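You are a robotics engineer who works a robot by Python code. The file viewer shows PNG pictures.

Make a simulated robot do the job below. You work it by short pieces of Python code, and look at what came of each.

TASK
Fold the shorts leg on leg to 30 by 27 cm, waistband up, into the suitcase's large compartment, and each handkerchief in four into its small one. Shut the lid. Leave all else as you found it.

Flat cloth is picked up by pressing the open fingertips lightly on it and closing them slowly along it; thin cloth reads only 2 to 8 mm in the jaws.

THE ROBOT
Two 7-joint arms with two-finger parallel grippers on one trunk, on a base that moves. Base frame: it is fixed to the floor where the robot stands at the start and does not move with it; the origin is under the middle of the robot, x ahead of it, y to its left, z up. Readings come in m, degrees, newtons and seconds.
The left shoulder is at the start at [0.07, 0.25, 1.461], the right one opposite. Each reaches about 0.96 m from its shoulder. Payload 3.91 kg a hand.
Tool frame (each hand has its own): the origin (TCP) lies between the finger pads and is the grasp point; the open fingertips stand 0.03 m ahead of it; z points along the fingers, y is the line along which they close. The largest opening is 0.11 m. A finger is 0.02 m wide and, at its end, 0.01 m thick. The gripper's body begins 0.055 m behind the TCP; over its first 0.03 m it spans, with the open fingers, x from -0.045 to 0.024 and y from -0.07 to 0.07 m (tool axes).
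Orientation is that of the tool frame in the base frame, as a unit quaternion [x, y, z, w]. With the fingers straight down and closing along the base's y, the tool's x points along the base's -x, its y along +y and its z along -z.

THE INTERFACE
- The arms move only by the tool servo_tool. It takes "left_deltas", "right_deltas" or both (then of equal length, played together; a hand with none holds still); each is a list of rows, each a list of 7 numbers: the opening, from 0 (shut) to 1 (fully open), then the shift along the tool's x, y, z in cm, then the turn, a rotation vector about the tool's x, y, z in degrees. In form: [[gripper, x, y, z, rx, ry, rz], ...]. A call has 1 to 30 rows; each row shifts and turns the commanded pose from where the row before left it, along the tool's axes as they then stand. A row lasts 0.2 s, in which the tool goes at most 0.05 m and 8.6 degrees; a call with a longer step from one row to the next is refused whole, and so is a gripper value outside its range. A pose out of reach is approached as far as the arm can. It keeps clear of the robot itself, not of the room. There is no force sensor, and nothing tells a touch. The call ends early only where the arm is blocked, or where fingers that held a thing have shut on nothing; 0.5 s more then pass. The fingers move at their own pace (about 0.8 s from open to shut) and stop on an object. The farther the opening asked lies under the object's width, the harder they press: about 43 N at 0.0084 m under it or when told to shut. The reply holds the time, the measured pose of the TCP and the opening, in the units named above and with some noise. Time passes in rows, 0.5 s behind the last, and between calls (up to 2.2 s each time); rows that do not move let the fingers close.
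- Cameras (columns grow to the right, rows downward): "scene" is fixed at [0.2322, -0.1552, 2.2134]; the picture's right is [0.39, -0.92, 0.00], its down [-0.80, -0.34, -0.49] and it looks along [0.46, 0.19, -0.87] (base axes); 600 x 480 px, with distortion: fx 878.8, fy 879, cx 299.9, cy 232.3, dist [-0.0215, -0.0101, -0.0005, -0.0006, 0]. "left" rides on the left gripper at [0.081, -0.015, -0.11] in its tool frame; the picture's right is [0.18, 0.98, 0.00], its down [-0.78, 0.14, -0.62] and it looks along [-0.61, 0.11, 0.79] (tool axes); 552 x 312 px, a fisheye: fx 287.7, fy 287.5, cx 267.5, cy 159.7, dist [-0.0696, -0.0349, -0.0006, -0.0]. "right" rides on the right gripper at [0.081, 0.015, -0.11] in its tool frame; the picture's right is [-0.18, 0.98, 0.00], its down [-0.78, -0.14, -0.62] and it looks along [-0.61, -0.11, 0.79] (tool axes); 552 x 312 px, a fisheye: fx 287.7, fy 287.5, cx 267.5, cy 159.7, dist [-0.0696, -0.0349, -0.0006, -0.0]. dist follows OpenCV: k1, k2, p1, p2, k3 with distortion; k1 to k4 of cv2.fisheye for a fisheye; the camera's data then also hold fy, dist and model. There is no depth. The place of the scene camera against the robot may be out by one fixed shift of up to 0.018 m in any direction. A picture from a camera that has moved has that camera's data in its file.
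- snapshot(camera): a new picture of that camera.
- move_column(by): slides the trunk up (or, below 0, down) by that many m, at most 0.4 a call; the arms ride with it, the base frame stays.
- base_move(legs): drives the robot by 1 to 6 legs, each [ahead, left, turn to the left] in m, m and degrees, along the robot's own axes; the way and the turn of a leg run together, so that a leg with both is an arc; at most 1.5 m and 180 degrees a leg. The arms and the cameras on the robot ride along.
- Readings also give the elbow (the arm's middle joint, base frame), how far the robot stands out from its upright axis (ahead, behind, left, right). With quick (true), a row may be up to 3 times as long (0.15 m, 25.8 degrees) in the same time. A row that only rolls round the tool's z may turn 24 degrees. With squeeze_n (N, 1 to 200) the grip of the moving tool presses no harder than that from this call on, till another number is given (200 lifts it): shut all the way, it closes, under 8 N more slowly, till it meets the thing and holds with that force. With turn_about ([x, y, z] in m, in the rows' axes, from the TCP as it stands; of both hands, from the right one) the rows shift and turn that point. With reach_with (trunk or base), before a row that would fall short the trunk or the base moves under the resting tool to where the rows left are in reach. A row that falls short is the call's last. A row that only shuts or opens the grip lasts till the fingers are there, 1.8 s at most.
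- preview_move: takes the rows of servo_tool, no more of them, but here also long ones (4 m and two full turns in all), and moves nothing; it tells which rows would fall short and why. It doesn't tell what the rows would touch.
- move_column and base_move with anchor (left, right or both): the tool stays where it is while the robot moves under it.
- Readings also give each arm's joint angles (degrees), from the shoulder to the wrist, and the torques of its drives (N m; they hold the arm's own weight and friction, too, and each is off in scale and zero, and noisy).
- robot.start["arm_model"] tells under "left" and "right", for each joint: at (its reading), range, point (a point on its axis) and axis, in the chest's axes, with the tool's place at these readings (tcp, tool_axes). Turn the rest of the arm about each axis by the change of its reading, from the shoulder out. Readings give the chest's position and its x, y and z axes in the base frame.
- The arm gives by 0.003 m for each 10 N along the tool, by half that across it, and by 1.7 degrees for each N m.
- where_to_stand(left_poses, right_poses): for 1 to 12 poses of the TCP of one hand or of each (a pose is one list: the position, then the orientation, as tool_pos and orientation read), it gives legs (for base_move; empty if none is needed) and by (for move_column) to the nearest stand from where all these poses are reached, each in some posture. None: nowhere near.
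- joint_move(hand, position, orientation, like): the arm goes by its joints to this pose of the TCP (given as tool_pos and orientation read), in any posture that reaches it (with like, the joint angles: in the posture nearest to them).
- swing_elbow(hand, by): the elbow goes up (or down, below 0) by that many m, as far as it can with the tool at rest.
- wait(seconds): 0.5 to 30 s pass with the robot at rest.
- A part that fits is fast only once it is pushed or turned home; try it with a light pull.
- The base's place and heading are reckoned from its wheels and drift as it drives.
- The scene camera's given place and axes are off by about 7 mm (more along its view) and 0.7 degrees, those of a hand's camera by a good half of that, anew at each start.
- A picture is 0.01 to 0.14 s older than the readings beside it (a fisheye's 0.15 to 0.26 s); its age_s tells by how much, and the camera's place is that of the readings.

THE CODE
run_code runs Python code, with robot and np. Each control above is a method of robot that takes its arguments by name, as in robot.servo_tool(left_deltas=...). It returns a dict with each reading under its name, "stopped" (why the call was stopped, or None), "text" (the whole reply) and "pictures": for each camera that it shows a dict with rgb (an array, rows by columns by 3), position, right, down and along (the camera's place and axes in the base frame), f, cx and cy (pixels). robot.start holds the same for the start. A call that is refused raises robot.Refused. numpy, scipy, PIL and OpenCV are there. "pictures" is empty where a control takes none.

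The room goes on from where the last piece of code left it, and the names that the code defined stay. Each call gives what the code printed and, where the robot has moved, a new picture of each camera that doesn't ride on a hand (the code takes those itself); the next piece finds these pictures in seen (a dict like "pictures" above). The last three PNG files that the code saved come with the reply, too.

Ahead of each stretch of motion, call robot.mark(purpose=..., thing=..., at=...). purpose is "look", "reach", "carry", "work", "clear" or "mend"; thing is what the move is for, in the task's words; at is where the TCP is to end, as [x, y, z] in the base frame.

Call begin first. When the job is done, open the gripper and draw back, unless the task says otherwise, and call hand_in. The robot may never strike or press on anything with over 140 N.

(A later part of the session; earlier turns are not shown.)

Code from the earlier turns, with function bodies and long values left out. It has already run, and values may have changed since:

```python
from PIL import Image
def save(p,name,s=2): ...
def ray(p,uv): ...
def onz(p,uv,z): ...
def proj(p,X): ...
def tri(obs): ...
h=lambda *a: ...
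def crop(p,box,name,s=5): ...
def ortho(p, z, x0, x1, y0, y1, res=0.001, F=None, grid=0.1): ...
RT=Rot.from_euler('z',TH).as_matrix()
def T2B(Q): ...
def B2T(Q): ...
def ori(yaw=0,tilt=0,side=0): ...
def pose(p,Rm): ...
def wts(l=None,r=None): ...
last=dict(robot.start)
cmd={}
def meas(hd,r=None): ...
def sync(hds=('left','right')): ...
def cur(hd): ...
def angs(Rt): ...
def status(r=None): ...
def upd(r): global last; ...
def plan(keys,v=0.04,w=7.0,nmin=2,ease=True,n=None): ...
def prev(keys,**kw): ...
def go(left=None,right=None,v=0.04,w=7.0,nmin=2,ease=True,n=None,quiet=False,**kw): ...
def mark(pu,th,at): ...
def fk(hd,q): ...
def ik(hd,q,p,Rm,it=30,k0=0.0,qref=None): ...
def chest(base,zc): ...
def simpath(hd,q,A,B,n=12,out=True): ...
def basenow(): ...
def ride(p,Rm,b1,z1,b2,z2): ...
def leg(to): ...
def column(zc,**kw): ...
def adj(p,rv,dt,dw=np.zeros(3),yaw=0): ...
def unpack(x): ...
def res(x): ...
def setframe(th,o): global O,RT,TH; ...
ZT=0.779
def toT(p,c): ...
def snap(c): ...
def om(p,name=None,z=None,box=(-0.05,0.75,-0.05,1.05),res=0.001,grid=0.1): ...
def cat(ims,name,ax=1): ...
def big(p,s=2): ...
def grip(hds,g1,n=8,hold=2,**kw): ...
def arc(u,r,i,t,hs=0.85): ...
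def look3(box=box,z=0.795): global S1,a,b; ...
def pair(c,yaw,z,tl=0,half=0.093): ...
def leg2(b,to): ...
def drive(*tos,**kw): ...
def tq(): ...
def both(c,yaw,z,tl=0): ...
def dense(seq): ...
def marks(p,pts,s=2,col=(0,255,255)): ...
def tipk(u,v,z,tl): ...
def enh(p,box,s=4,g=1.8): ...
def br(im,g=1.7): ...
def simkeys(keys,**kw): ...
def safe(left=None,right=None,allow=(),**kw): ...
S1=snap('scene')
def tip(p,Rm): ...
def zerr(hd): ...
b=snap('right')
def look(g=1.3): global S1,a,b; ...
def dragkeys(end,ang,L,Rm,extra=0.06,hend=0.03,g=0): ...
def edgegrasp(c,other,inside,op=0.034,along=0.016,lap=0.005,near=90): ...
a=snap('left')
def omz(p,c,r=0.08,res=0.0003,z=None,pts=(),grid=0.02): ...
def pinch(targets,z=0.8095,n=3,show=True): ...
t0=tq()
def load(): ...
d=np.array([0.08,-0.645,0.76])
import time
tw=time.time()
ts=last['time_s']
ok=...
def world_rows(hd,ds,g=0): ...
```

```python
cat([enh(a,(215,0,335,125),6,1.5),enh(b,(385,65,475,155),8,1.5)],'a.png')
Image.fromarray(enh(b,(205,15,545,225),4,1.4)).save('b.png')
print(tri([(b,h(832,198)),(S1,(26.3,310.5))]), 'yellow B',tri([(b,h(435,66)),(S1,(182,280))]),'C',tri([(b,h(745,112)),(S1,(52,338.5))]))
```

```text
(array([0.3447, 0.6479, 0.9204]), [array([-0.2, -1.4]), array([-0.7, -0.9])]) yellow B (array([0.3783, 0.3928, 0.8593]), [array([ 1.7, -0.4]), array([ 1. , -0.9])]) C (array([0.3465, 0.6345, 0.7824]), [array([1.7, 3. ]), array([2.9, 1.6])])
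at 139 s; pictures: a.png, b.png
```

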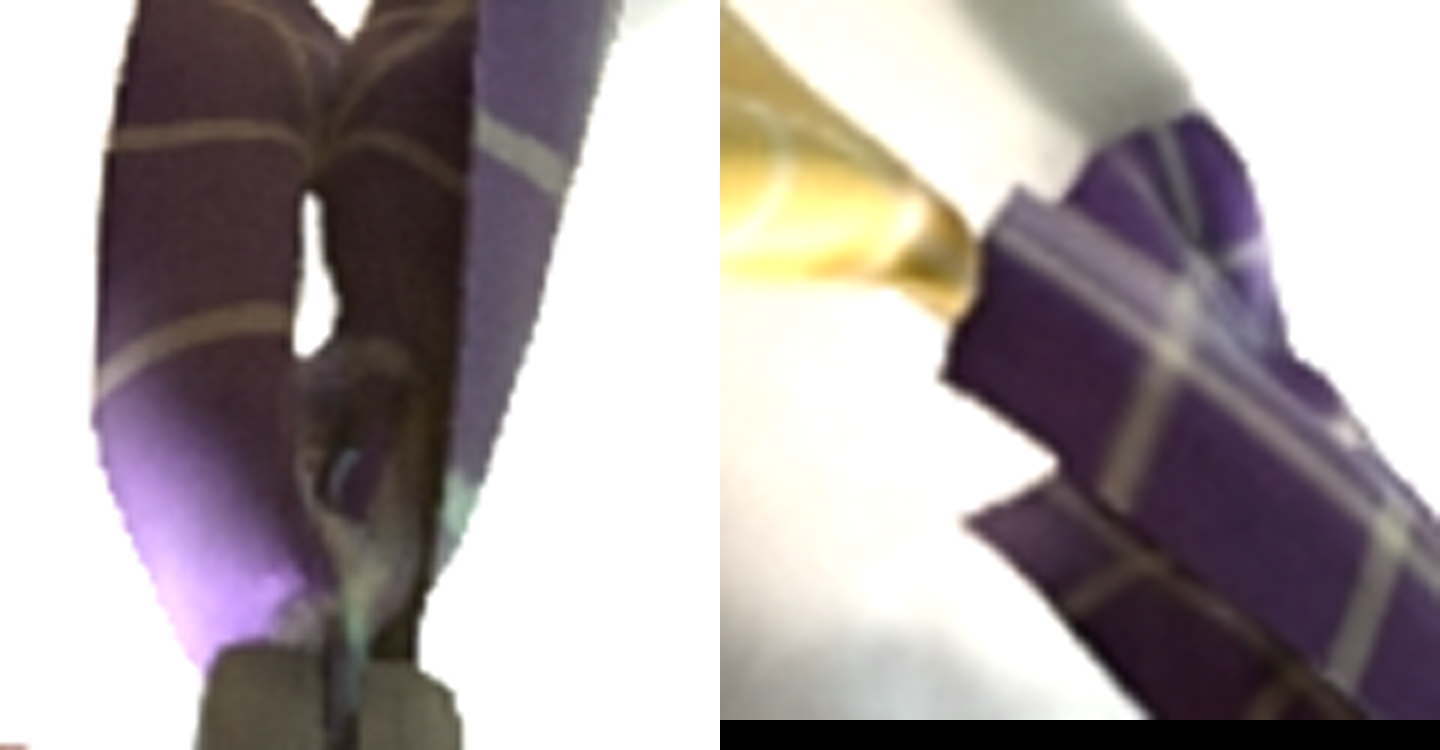

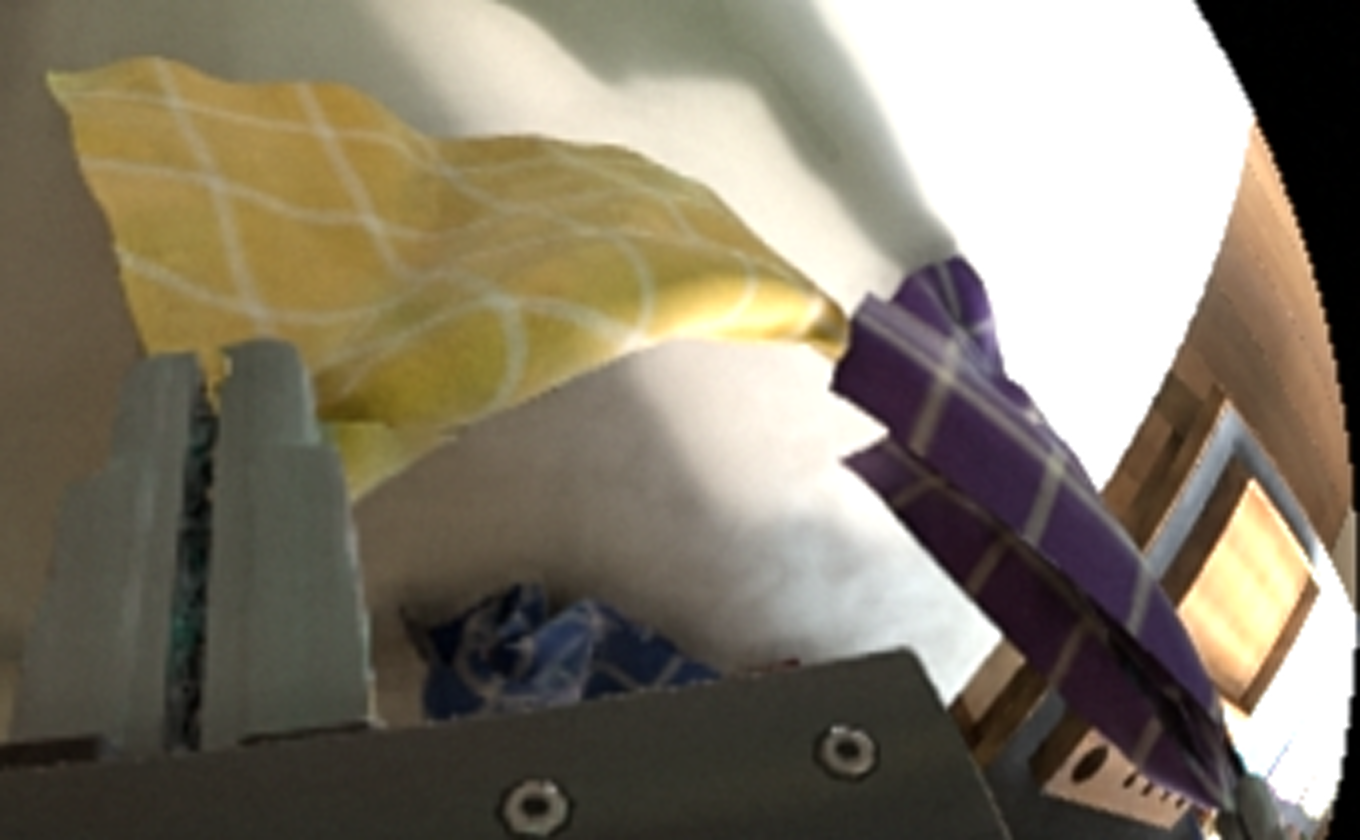

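```python
prof=[(0.47,0.29),(0.45,0.245),(0.39,0.19),(0.32,0.125),(0.25,0.06),(0.19,0.025),(0.17,0.015)]
kl=[([u,0.925,ZT+0.03+hh],ori(90),0) for u,hh in prof]
kr=[([u,0.425,ZT+0.03+hh],ori(65),0) for u,hh in prof]
mark('mend','yellow and purple handkerchief',[0.17,0.425,0.825])
if safe(left=kl,right=kr,v=0.035):
    look(1.1)
    bxw=(0.0,0.55,0.33,1.0)
    cat([om(p,box=bxw,res=0.0009,grid=0.05) for p in (S1,b)],'b.png')
```

```text
19 rows: every row is in reach
left T [0.169  0.9247 0.8235] ang [90.2  0.1  0.1] err mm [-1.  -0.3 -0.5] grip 0.0018 elbow [0.1  1.26 1.15] q [51.8, 68.7, -95.5, 132.8, -129.8, 71.2, -8.3]
right T [0.1698 0.4256 0.825 ] ang [65.2  0.   0.2] err mm [-0.2  0.6  1. ] grip 0.0018 elbow [0.05 0.11 1.17] q [74.9, 47.2, -113.4, 121.2, 61.5, -67.3, 7.1]
base [-0.2     0.6917] -9.7 chest z 1.2494 out [0.47, 0.29, 0.69, 0.61] t 143.5 stopped None
at 144 s; pictures: scene, a.png, b.png
```

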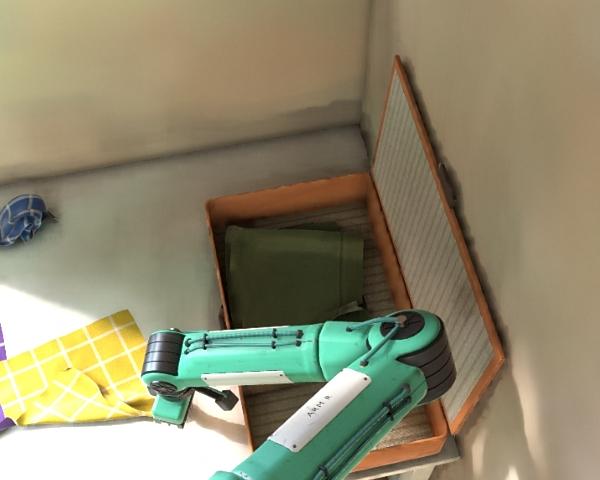

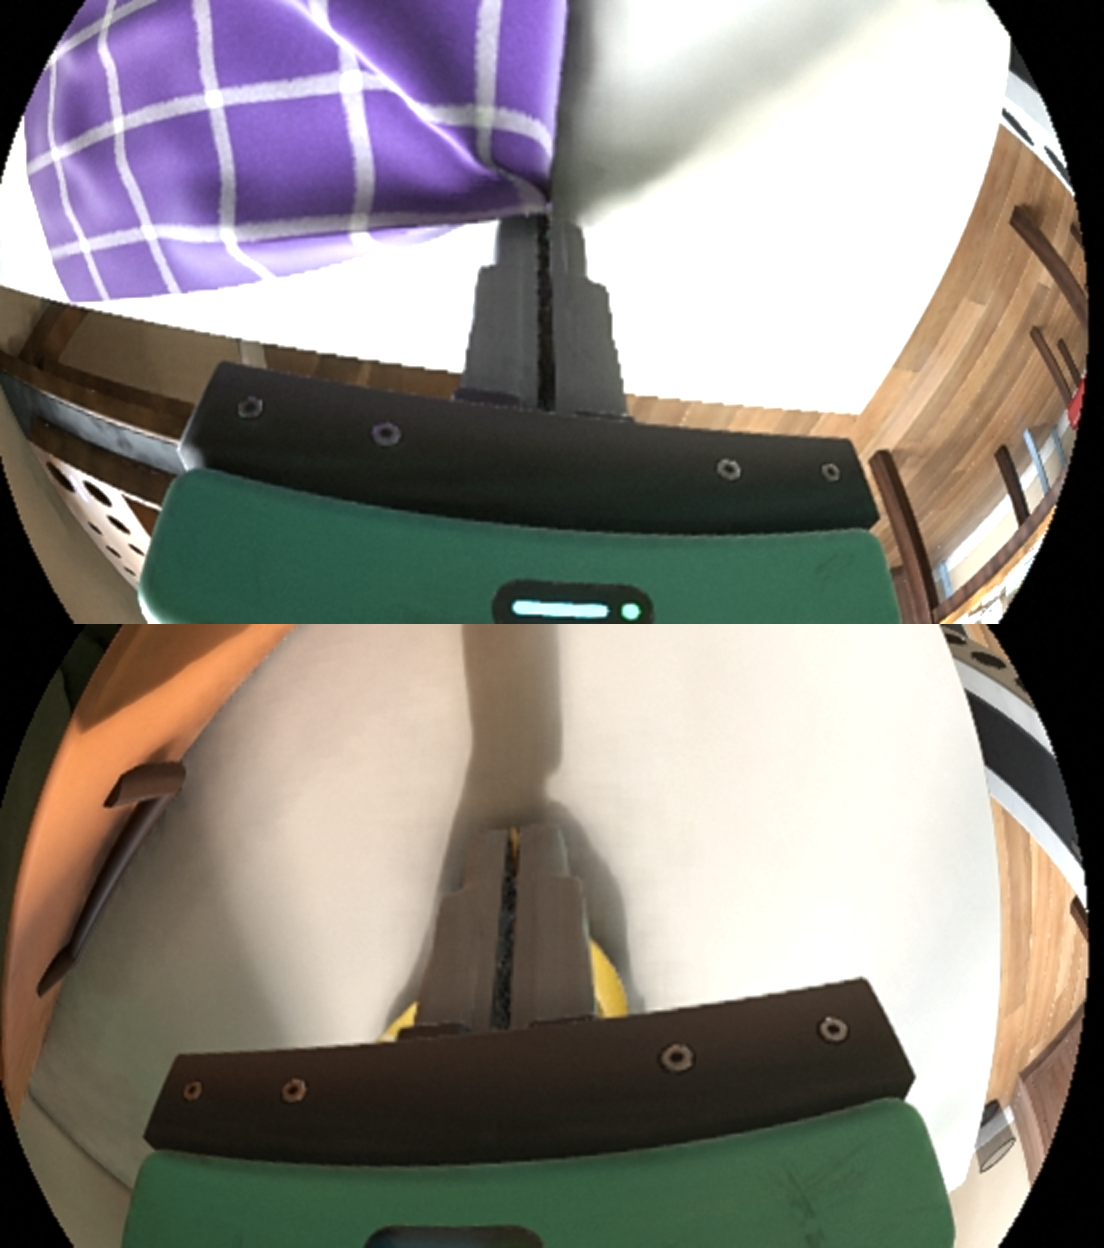

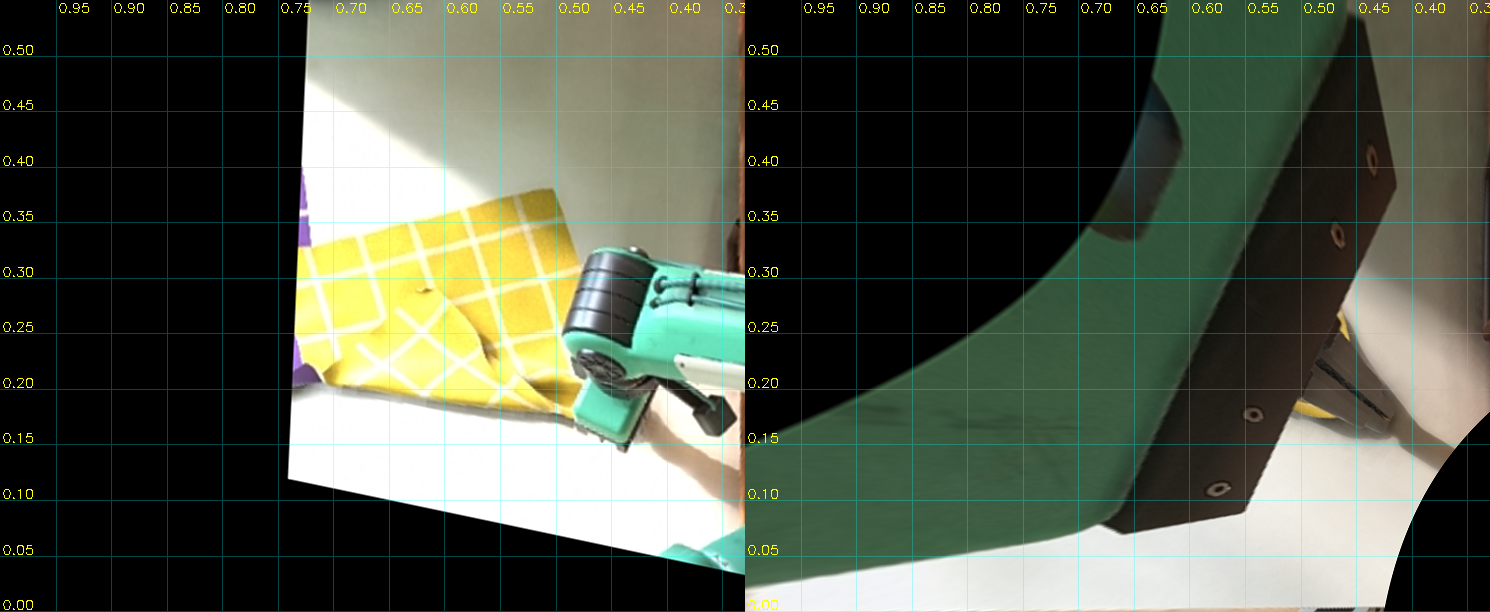

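```python
mark('mend','yellow and purple handkerchief',[0.2,0.71,0.98])
grip(['left'],0.25,n=1,hold=0)
safe(left=[([0.169,0.92,0.87],ori(90),0.25),([0.19,0.80,0.96],ori(40),0.2),([0.20,0.72,0.99],ori(0),0.2)],v=0.035)
a=snap('left'); S1=snap('scene'); save(a,'a.png')
om(a,'b.png',box=(0.12,0.5,0.4,1.0),res=0.0005,grid=0.05);
```

```text
16 rows: every row is in reach
left T [0.199  0.72   0.9899] ang [ 0.2 -0.3 -0. ] err mm [-1.   0.  -0.1] grip 0.0217 elbow [0.27 1.08 1.18] q [77.6, 35.8, -89.9, 131.1, -102.3, 91.1, -74.8]
right T [0.1692 0.4254 0.825 ] ang [65.2  0.   0.2] err mm [-0.8  0.4  1. ] grip 0.0018 elbow [0.05 0.11 1.17] q [74.9, 47.2, -113.4, 121.4, 61.4, -67.4, 7.2]
base [-0.2     0.6917] -9.7 chest z 1.2496 out [0.48, 0.29, 0.53, 0.61] t 148.2 stopped None
at 148 s; pictures: scene, a.png, b.png
```

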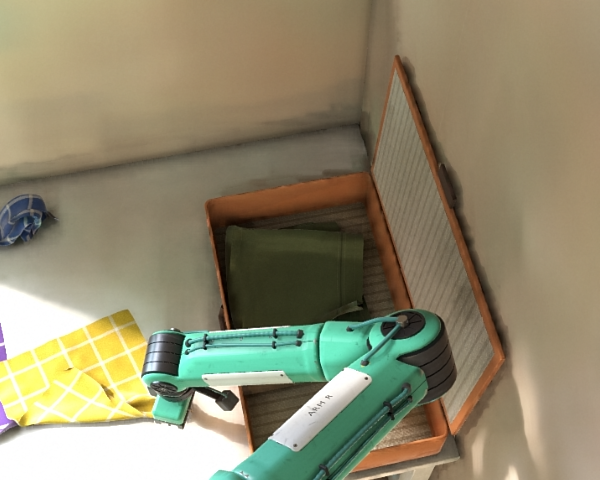

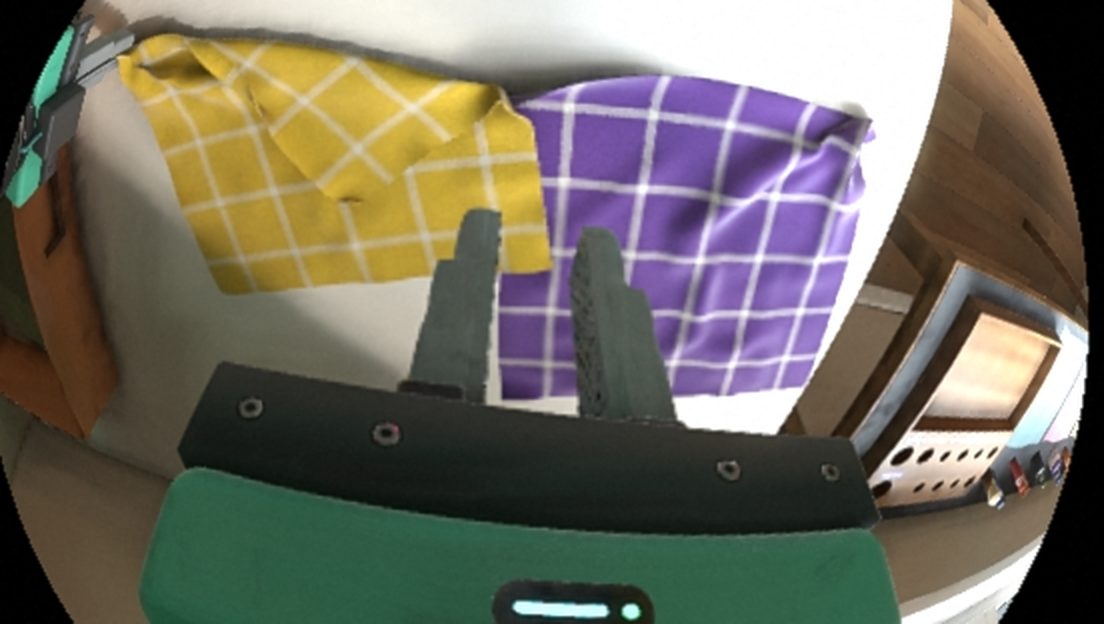

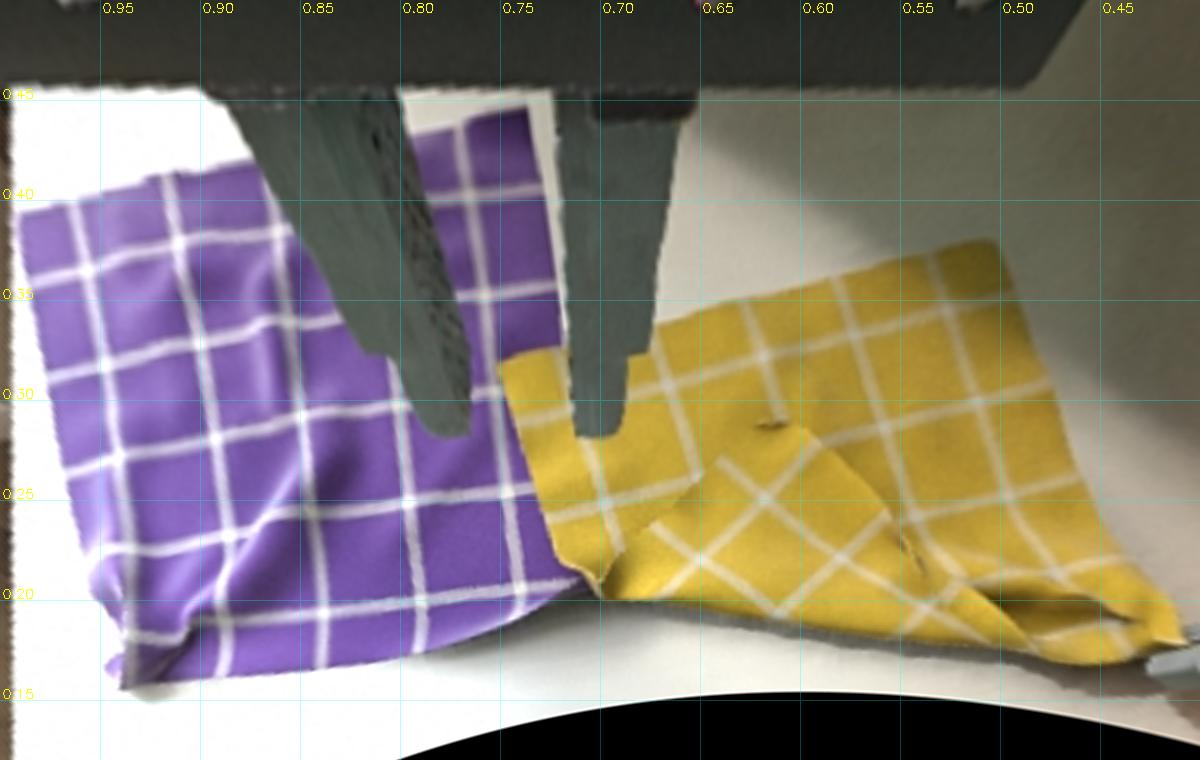

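```python
cat([enh(a,(220,20,300,80),7,1.0),enh(a,(390,35,460,105),6,1.0),enh(a,(140,70,210,120),7,1.1)],'a.png')
cat([enh(S1,(0,340,160,440),8,0.9)],'b.png')
```

```text
at 148 s; pictures: a.png, b.png
```

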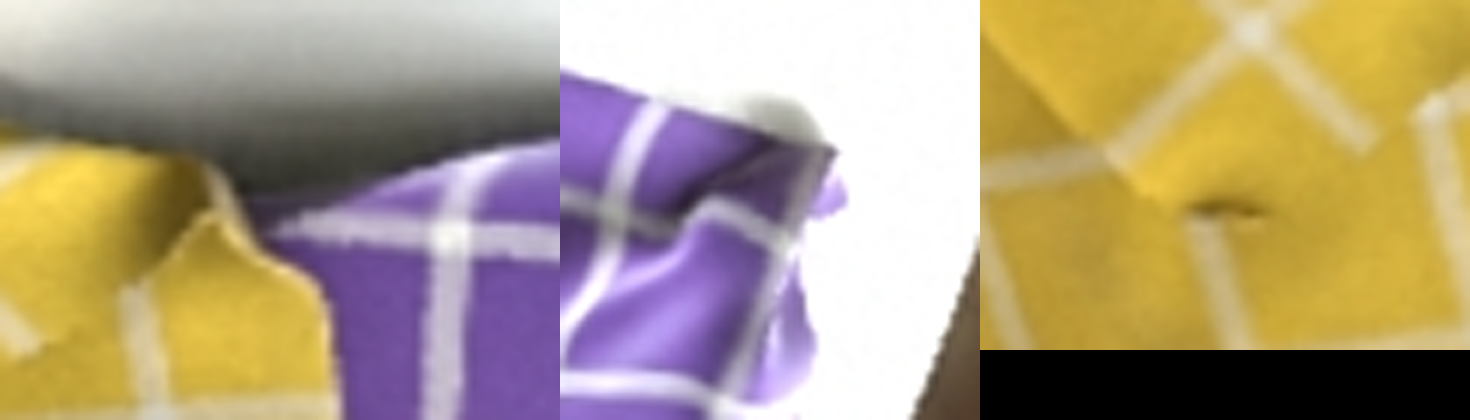

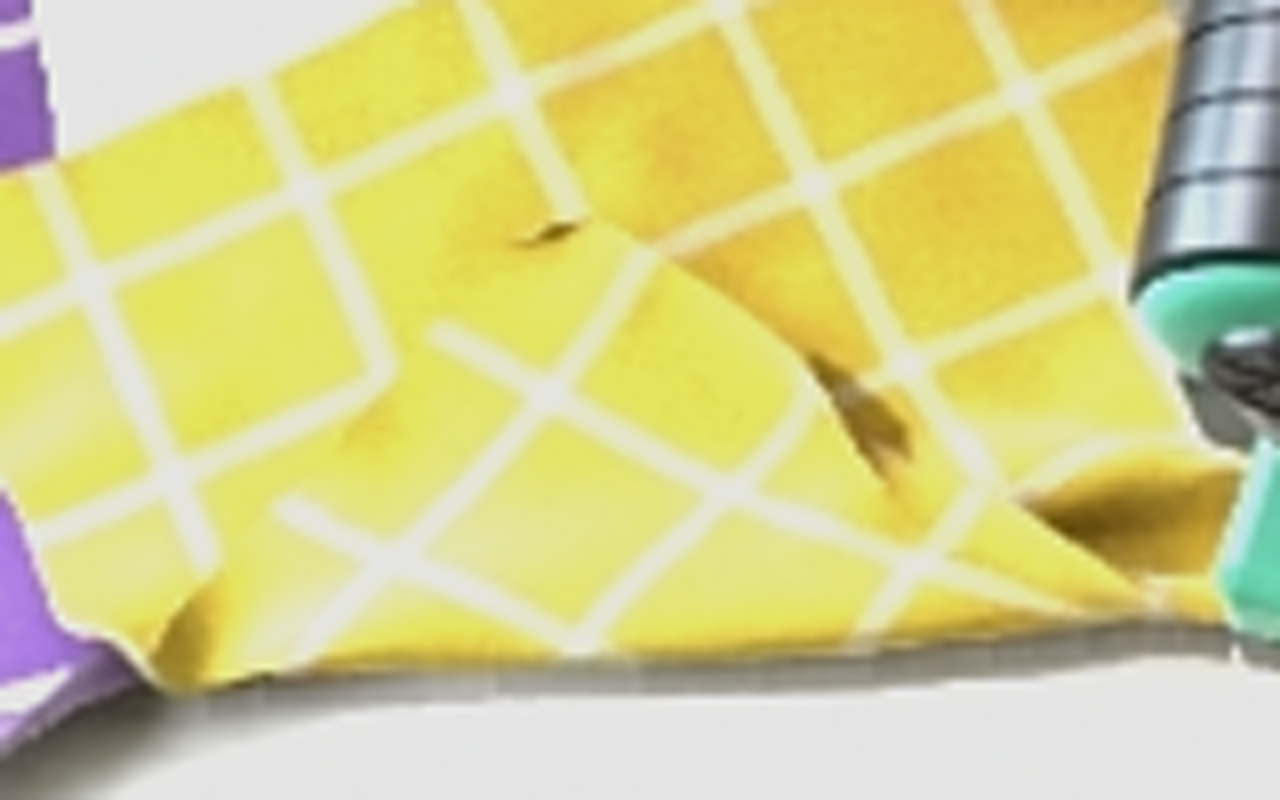

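```python
mark('reach','yellow handkerchief',[0.27,0.62,0.85])
safe(left=[([0.275,0.62,0.85],ori(0),0.45)],v=0.035)
a1=a
a=snap('left'); Image.fromarray(enh(a,(60,0,500,220),3,1.1)).save('a.png')
cat([omz(a,(0.27,0.61),r=0.09,res=0.0002)],'b.png')
```

```text
7 rows: every row is in reach
left T [0.2747 0.6196 0.8494] ang [ 0.  -0.2  0.1] err mm [-0.3 -0.4 -0.6] grip 0.0478 elbow [0.28 0.98 1.11] q [68.9, 20.5, -97.1, 102.1, -112.8, 80.5, -85.3]
right T [0.1692 0.4252 0.825 ] ang [65.2  0.   0.2] err mm [-0.8  0.2  1. ] grip 0.0018 elbow [0.05 0.11 1.17] q [74.9, 47.2, -113.4, 121.5, 61.3, -67.4, 7.3]
base [-0.2     0.6917] -9.7 chest z 1.2499 out [0.53, 0.29, 0.44, 0.61] t 150.0 stopped None
at 150 s; pictures: scene, a.png, b.png
```

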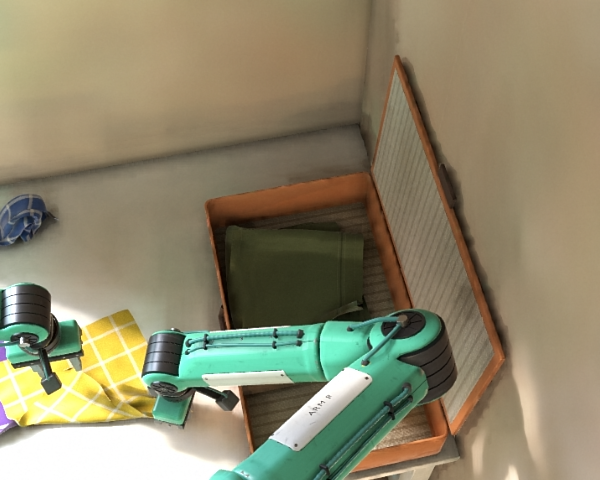

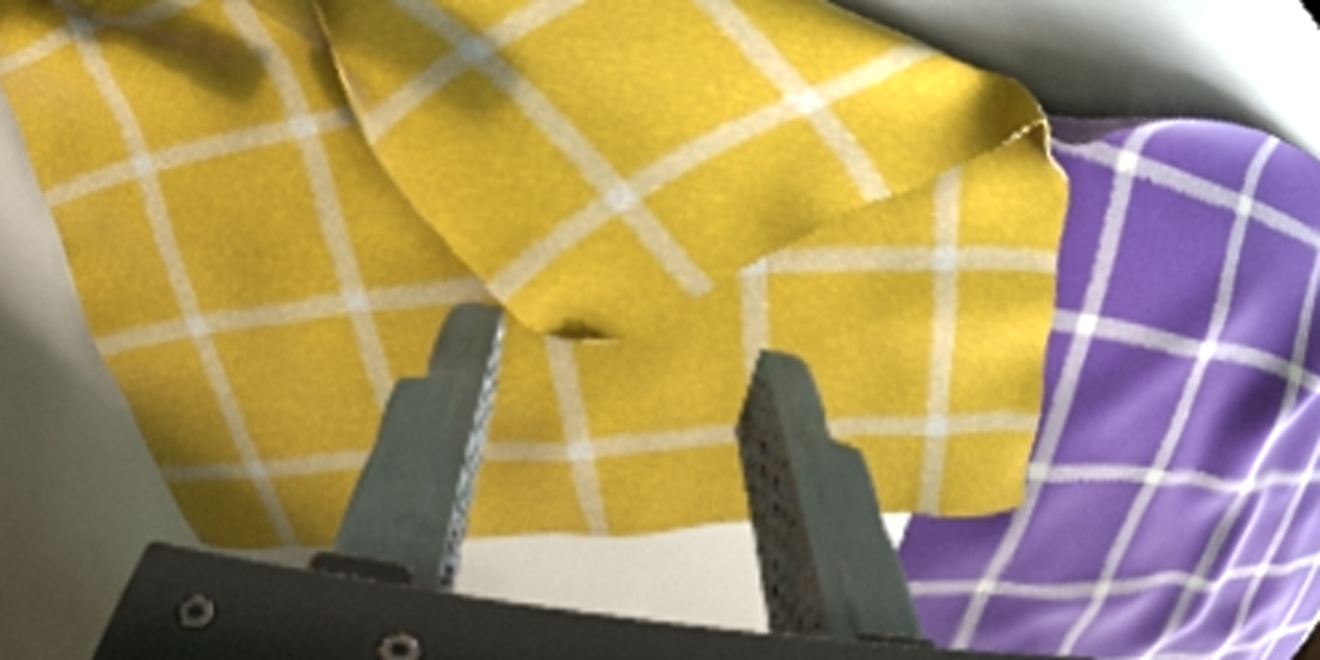

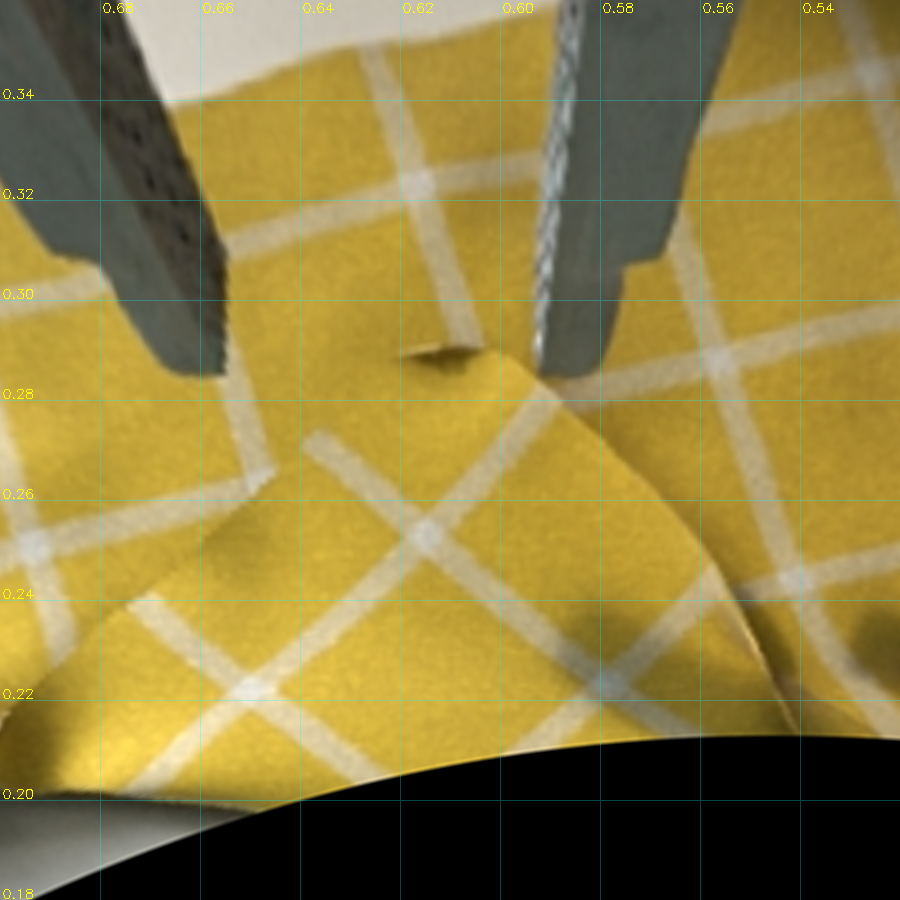

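```python
f=lambda x,y,s,ox,oy:np.array([(x+0.5)/s-0.5+ox,(y+0.5)/s-0.5+oy])
print('tip',tri([(a,f(615,338,3,60,0)),(a1,f(1262-980,217,7,140,70)),(S1,f(515,243,8,0,340))]))
print('cross on wing',tri([(a,f(620,198,3,60,0)),(a1,f(1250-980,32,7,140,70)),(S1,f(548,395,8,0,340))]))
print('cross on main',tri([(a,f(580,451,3,60,0)),(a1,h(358,251)),(S1,f(513,95,8,0,340))]))
print('cross on main2',tri([(a,f(356,301,3,60,0)),(a1,h(280,195)),(S1,f(817,185,8,0,340))]))
print('wing edge',tri([(a,f(372,135,3,60,0)),(a1,h(272,130)),(S1,f(812,372,8,0,340))]))
print('wing cross2',tri([(a,f(470,48,3,60,0)),(a1,h(298,105)),(S1,f(728,490,8,0,340))]))
print('wing cross3',tri([(a,f(803,103,3,60,0)),(a1,h(414,104)),(S1,f(392,562,8,0,340))]))
Image.fromarray(enh(a,(215,85,305,135),12,1.1)).save('a.png')
```

```text
tip (array([0.2867, 0.6214, 0.7848]), [array([ 2.6, -0.2]), array([-0.4,  0.1]), array([ 0.7, -0.3])])
cross on wing (array([0.2515, 0.617 , 0.783 ]), [array([ 3.8, -1.2]), array([-0.5,  0.6]), array([ 1.1, -0.4])])
cross on main (array([0.3234, 0.6195, 0.7824]), [array([3.5, 1.2]), array([-0.8, -1.5]), array([ 0.8, -1. ])])
cross on main2 (array([0.2909, 0.5581, 0.7766]), [array([4.1, 0.5]), array([-1.6, -1. ]), array([ 0.3, -0.7])])
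wing edge (array([0.2407, 0.5611, 0.7914]), [array([ 1.6, -2.4]), array([-0.5,  1.6]), array([0.3, 0.2])])
wing cross2 (array([0.2198, 0.5803, 0.7933]), [array([ 2.4, -1.6]), array([-0.1, -0.4]), array([ 0.4, -1.1])])
wing cross3 (array([0.2207, 0.6515, 0.7815]), [array([ 3.8, -1.9]), array([0.4, 2.1]), array([1.9, 0. ])])
at 150 s; pictures: a.png
```

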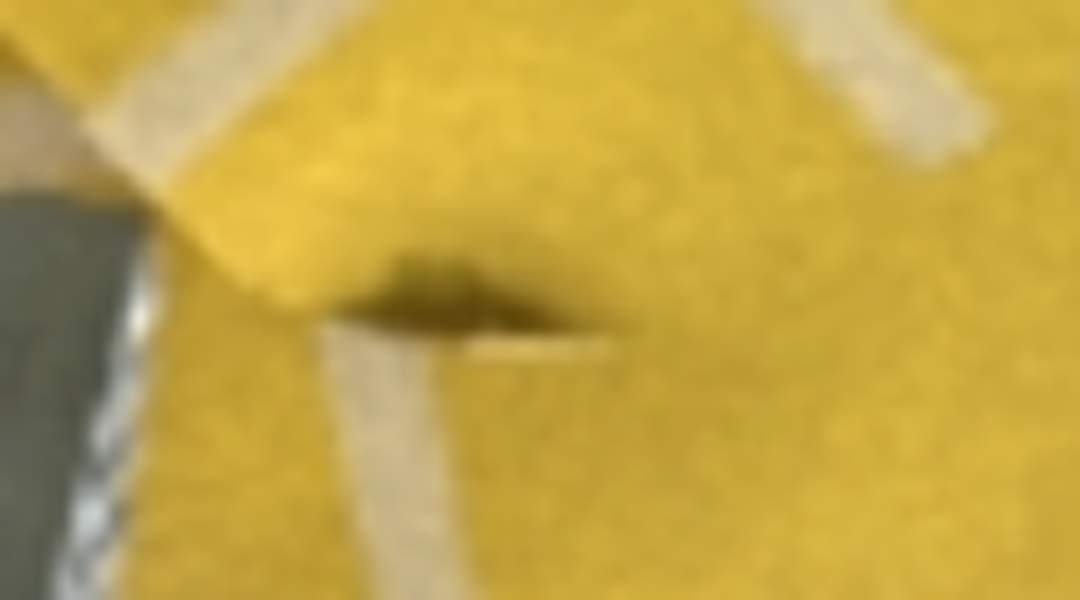

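```python
p,y=edgegrasp((0.383,0.503),(0.23,0.452),(0.3,0.6),op=0.032,along=0.018,lap=0.004,near=0); print(p,y)
mark('reach','yellow handkerchief',[p[0],p[1],0.81])
safe(left=[([p[0],p[1],0.85],ori(y),0.29)],v=0.035)
a=snap('left')
cat([big(a),omz(a,p,r=0.06,res=0.0002,pts=[p,(0.383,0.503)])],'a.png')
```

```text
[0.3596 0.5163] 18.434948822921996
6 rows: every row is in reach
left T [0.3598 0.5165 0.8494] ang [18.5  0.2  0.2] err mm [ 0.2  0.2 -0.6] grip 0.0328 elbow [0.28 0.87 1.11] q [69.4, 4.8, -92.5, 74.4, -109.1, 80.7, -79.9]
right T [0.1691 0.425  0.8249] ang [65.2  0.   0.2] err mm [-0.9 -0.   0.9] grip 0.0018 elbow [0.05 0.11 1.17] q [74.9, 47.2, -113.4, 121.5, 61.3, -67.4, 7.3]
base [-0.2     0.6917] -9.7 chest z 1.2496 out [0.63, 0.29, 0.33, 0.61] t 152.2 stopped None
at 152 s; pictures: scene, a.png
```

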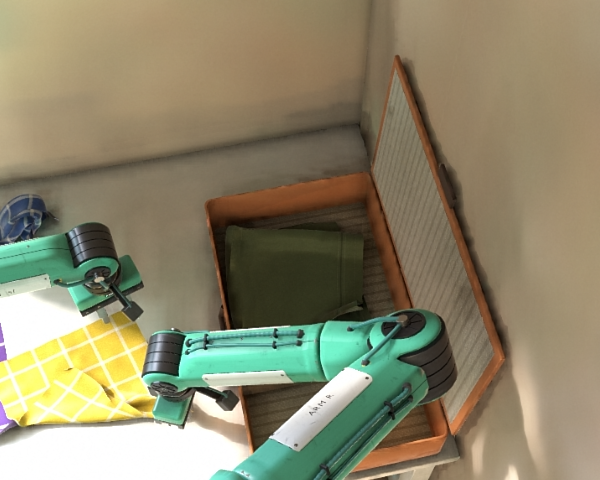

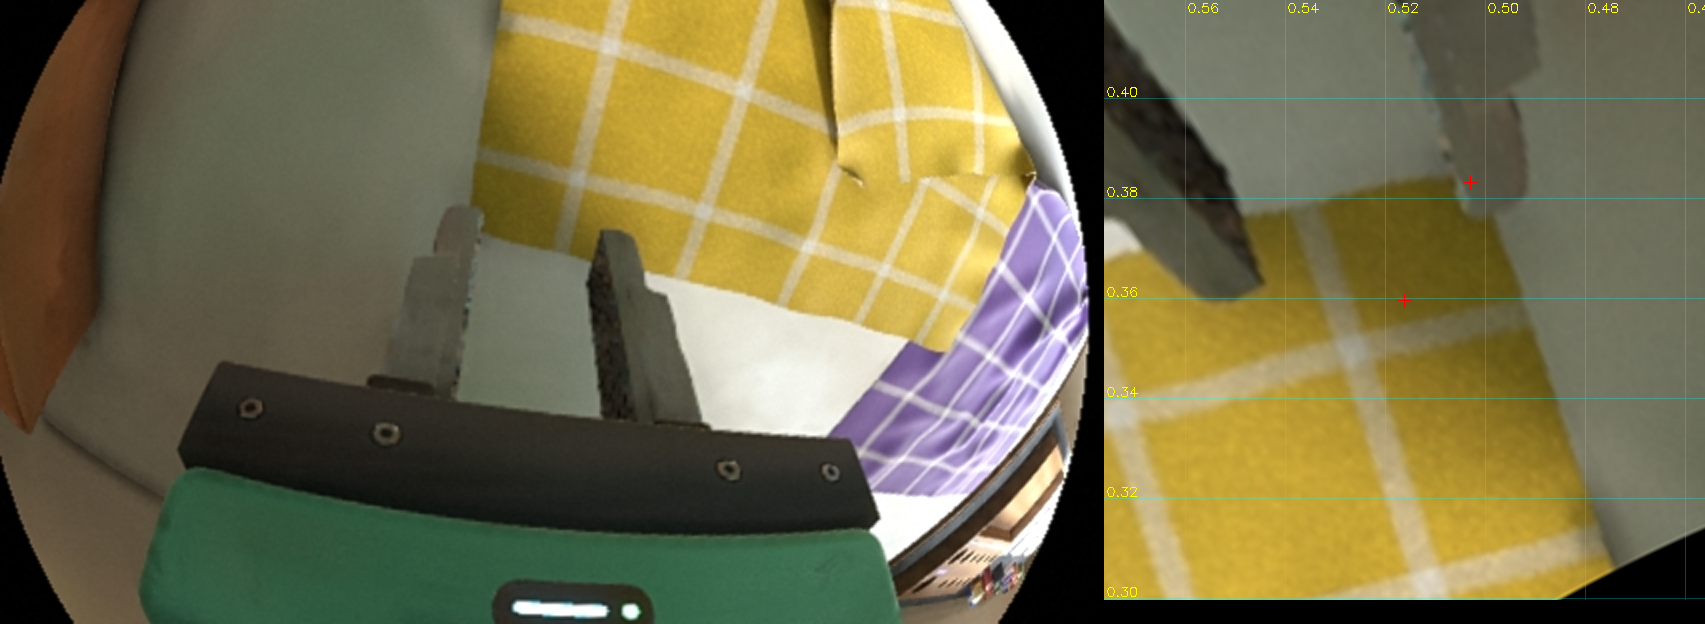

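```python
pinch({'left':((0.360,0.5175),ori(18.4))},show=False)
def edgekeys(c,yaw,half,prof,Rl,Rr):
    """c: point on the base line, yaw: direction of the held edge (toward the left hand); prof: (d,h), d toward the right of that direction"""
    e=np.array([np.cos(np.radians(yaw)),np.sin(np.radians(yaw)),0]); n=np.array([e[1],-e[0],0]); c=np.array([c[0],c[1],ZT+0.003])
    kl=[];kr=[]
    for i,(d,hh) in enumerate(prof):
        m=c+d*n+[0,0,hh]; A_=Rl[i] if isinstance(Rl,list) else Rl; B_=Rr[i] if isinstance(Rr,list) else Rr
        kl.append((tip(m+half*e,A_),A_,0)); kr.append((tip(m-half*e,B_),B_,0))
    return kl,kr
kl,kr=edgekeys((0.195,0.703),10,0.11,[(0.19,0.05),(0.11,0.16),(0.02,0.245)],[ori(16),ori(12),ori(10)],[ori(55),ori(30),ori(10)])
mark('work','yellow handkerchief',kl[-1][0])
if safe(left=kl,right=kr,v=0.03):
    look(1.0); crop(S1,(0,240,240,480),'b.png',4)
```

```text
left give mm 3.2 dtq [-3.7  1.2 -3.8 -0.1]
left grip 0.0022 [0.3604 0.5173 0.8127]
14 rows: every row is in reach
left T [0.3066 0.7019 1.0564] ang [ 9.9  0.1 -0. ] err mm [-0.2 -0.5 -0.6] grip 0.0022 elbow [0.28 1.07 1.21] q [83.1, 33.8, -82.3, 114.8, -93.9, 95.8, -79.9]
right T [0.0896 0.665  1.0576] ang [10.1 -0.2  0.2] err mm [-0.5  0.8  0.6] grip 0.0018 elbow [0.21 0.32 1.2 ] q [82.8, 9.8, -85.2, 132.6, 87.0, -97.3, 102.4]
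base [-0.2     0.6917] -9.7 chest z 1.2503 out [0.55, 0.29, 0.53, 0.37] t 163.5 stopped None
at 164 s; pictures: scene, a.png, b.png
```

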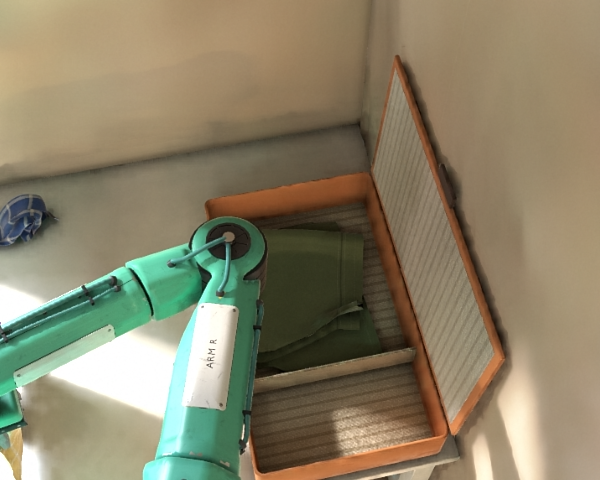

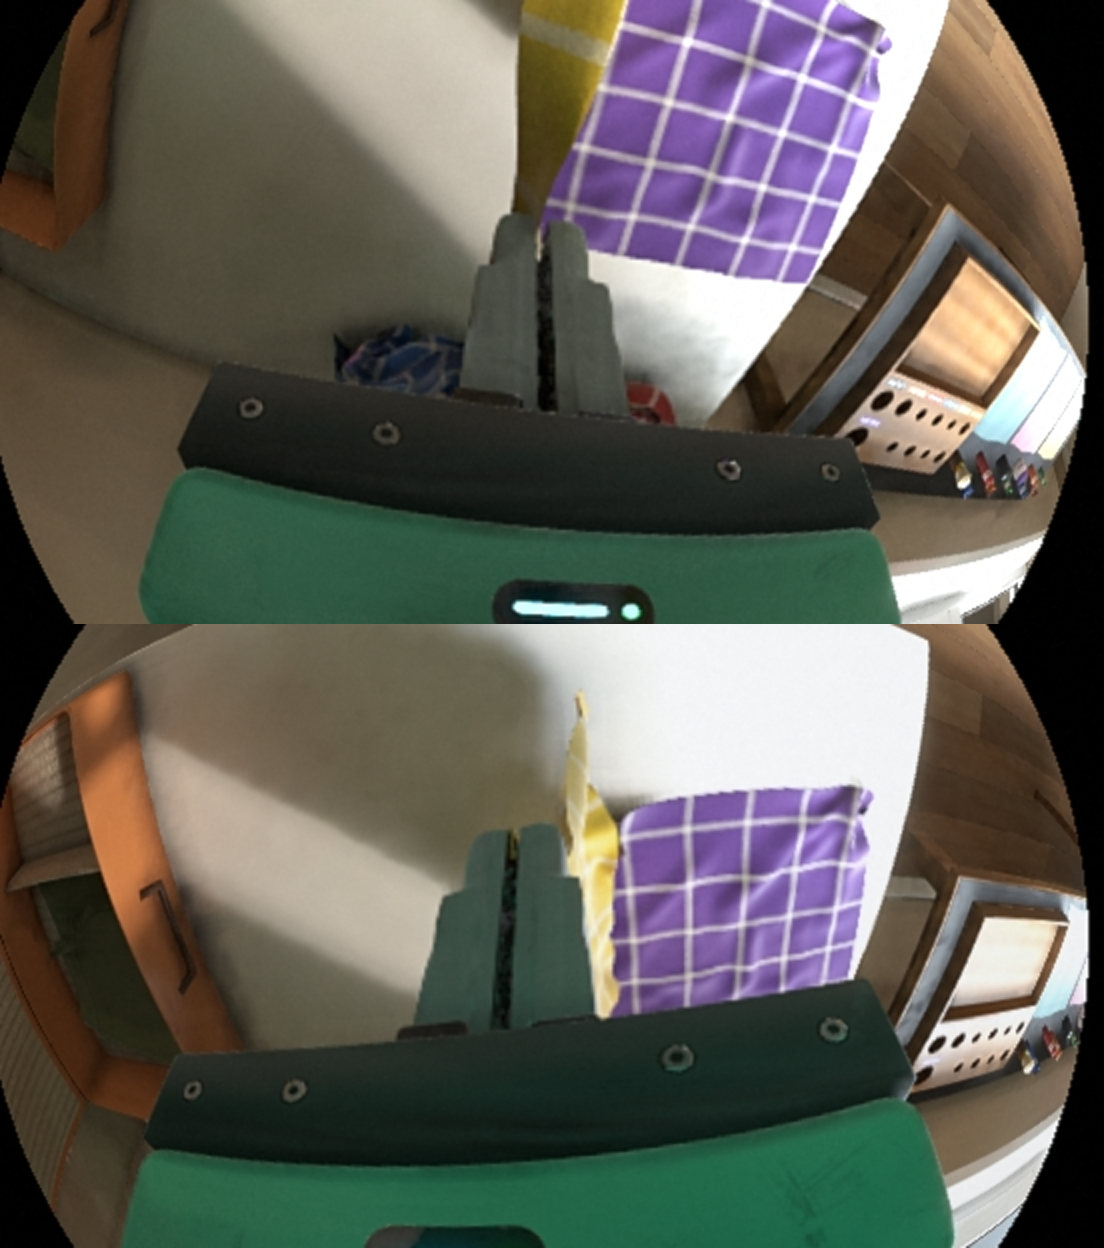

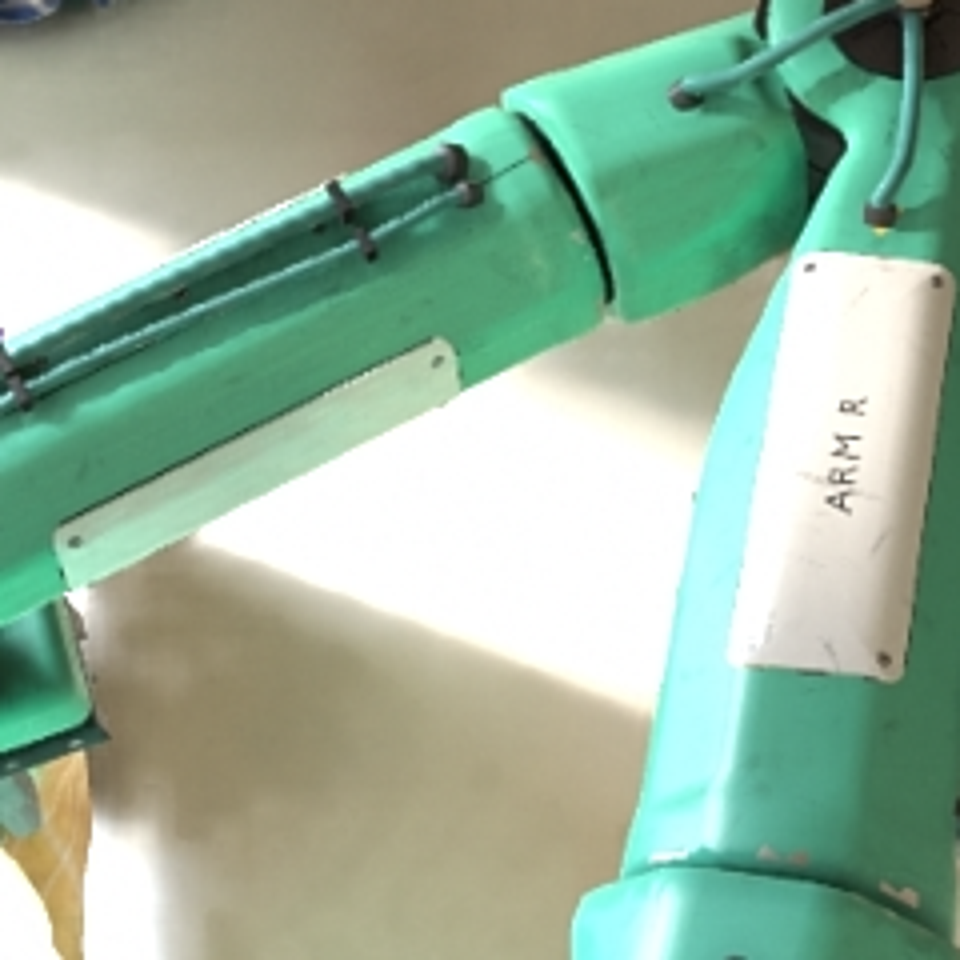

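```python
print('D',tri([(b,h(581,68)),(S1,f(68,958,4,0,240))]), onz(b,h(581,68),0.795))
prof=[(0.03,0.222),(0.085,0.16),(0.135,0.11),(0.165,0.08),(0.13,0.065),(0.09,0.045),(0.06,0.03)]
kl,kr=edgekeys((0.195,0.703),10,0.111,prof,ori(10),[ori(10),ori(15),ori(20),ori(20),ori(10),ori(-5),ori(-15)])
if safe(left=kl,right=kr,v=0.025):
    look(1.0)
    bxw=(0.0,0.48,0.5,1.0)
    cat([om(p,box=bxw,res=0.0007,grid=0.05) for p in (b,a)],'b.png')
```

```text
D (array([0.0761, 0.6865, 0.8906]), [array([-2. ,  4.1]), array([-1. ,  3.1])]) [[0.093  0.6958 0.795 ]]
16 rows: every row is in reach
left T [0.3143 0.6622 0.8418] ang [ 9.9 -0.  -0.1] err mm [-0.4 -0.9 -0.2] grip 0.0022 elbow [0.27 1.02 1.11] q [67.8, 26.2, -95.1, 100.4, -112.8, 79.4, -83.0]
right T [0.095  0.6257 0.843 ] ang [-15.   -0.   -0.1] err mm [-1.1  1.   1. ] grip 0.0018 elbow [0.13 0.26 1.05] q [59.0, 20.5, -101.6, 124.9, 53.3, -89.5, 112.8]
base [-0.2     0.6917] -9.7 chest z 1.2497 out [0.56, 0.29, 0.48, 0.44] t 168.5 stopped None
at 169 s; pictures: scene, a.png, b.png
```

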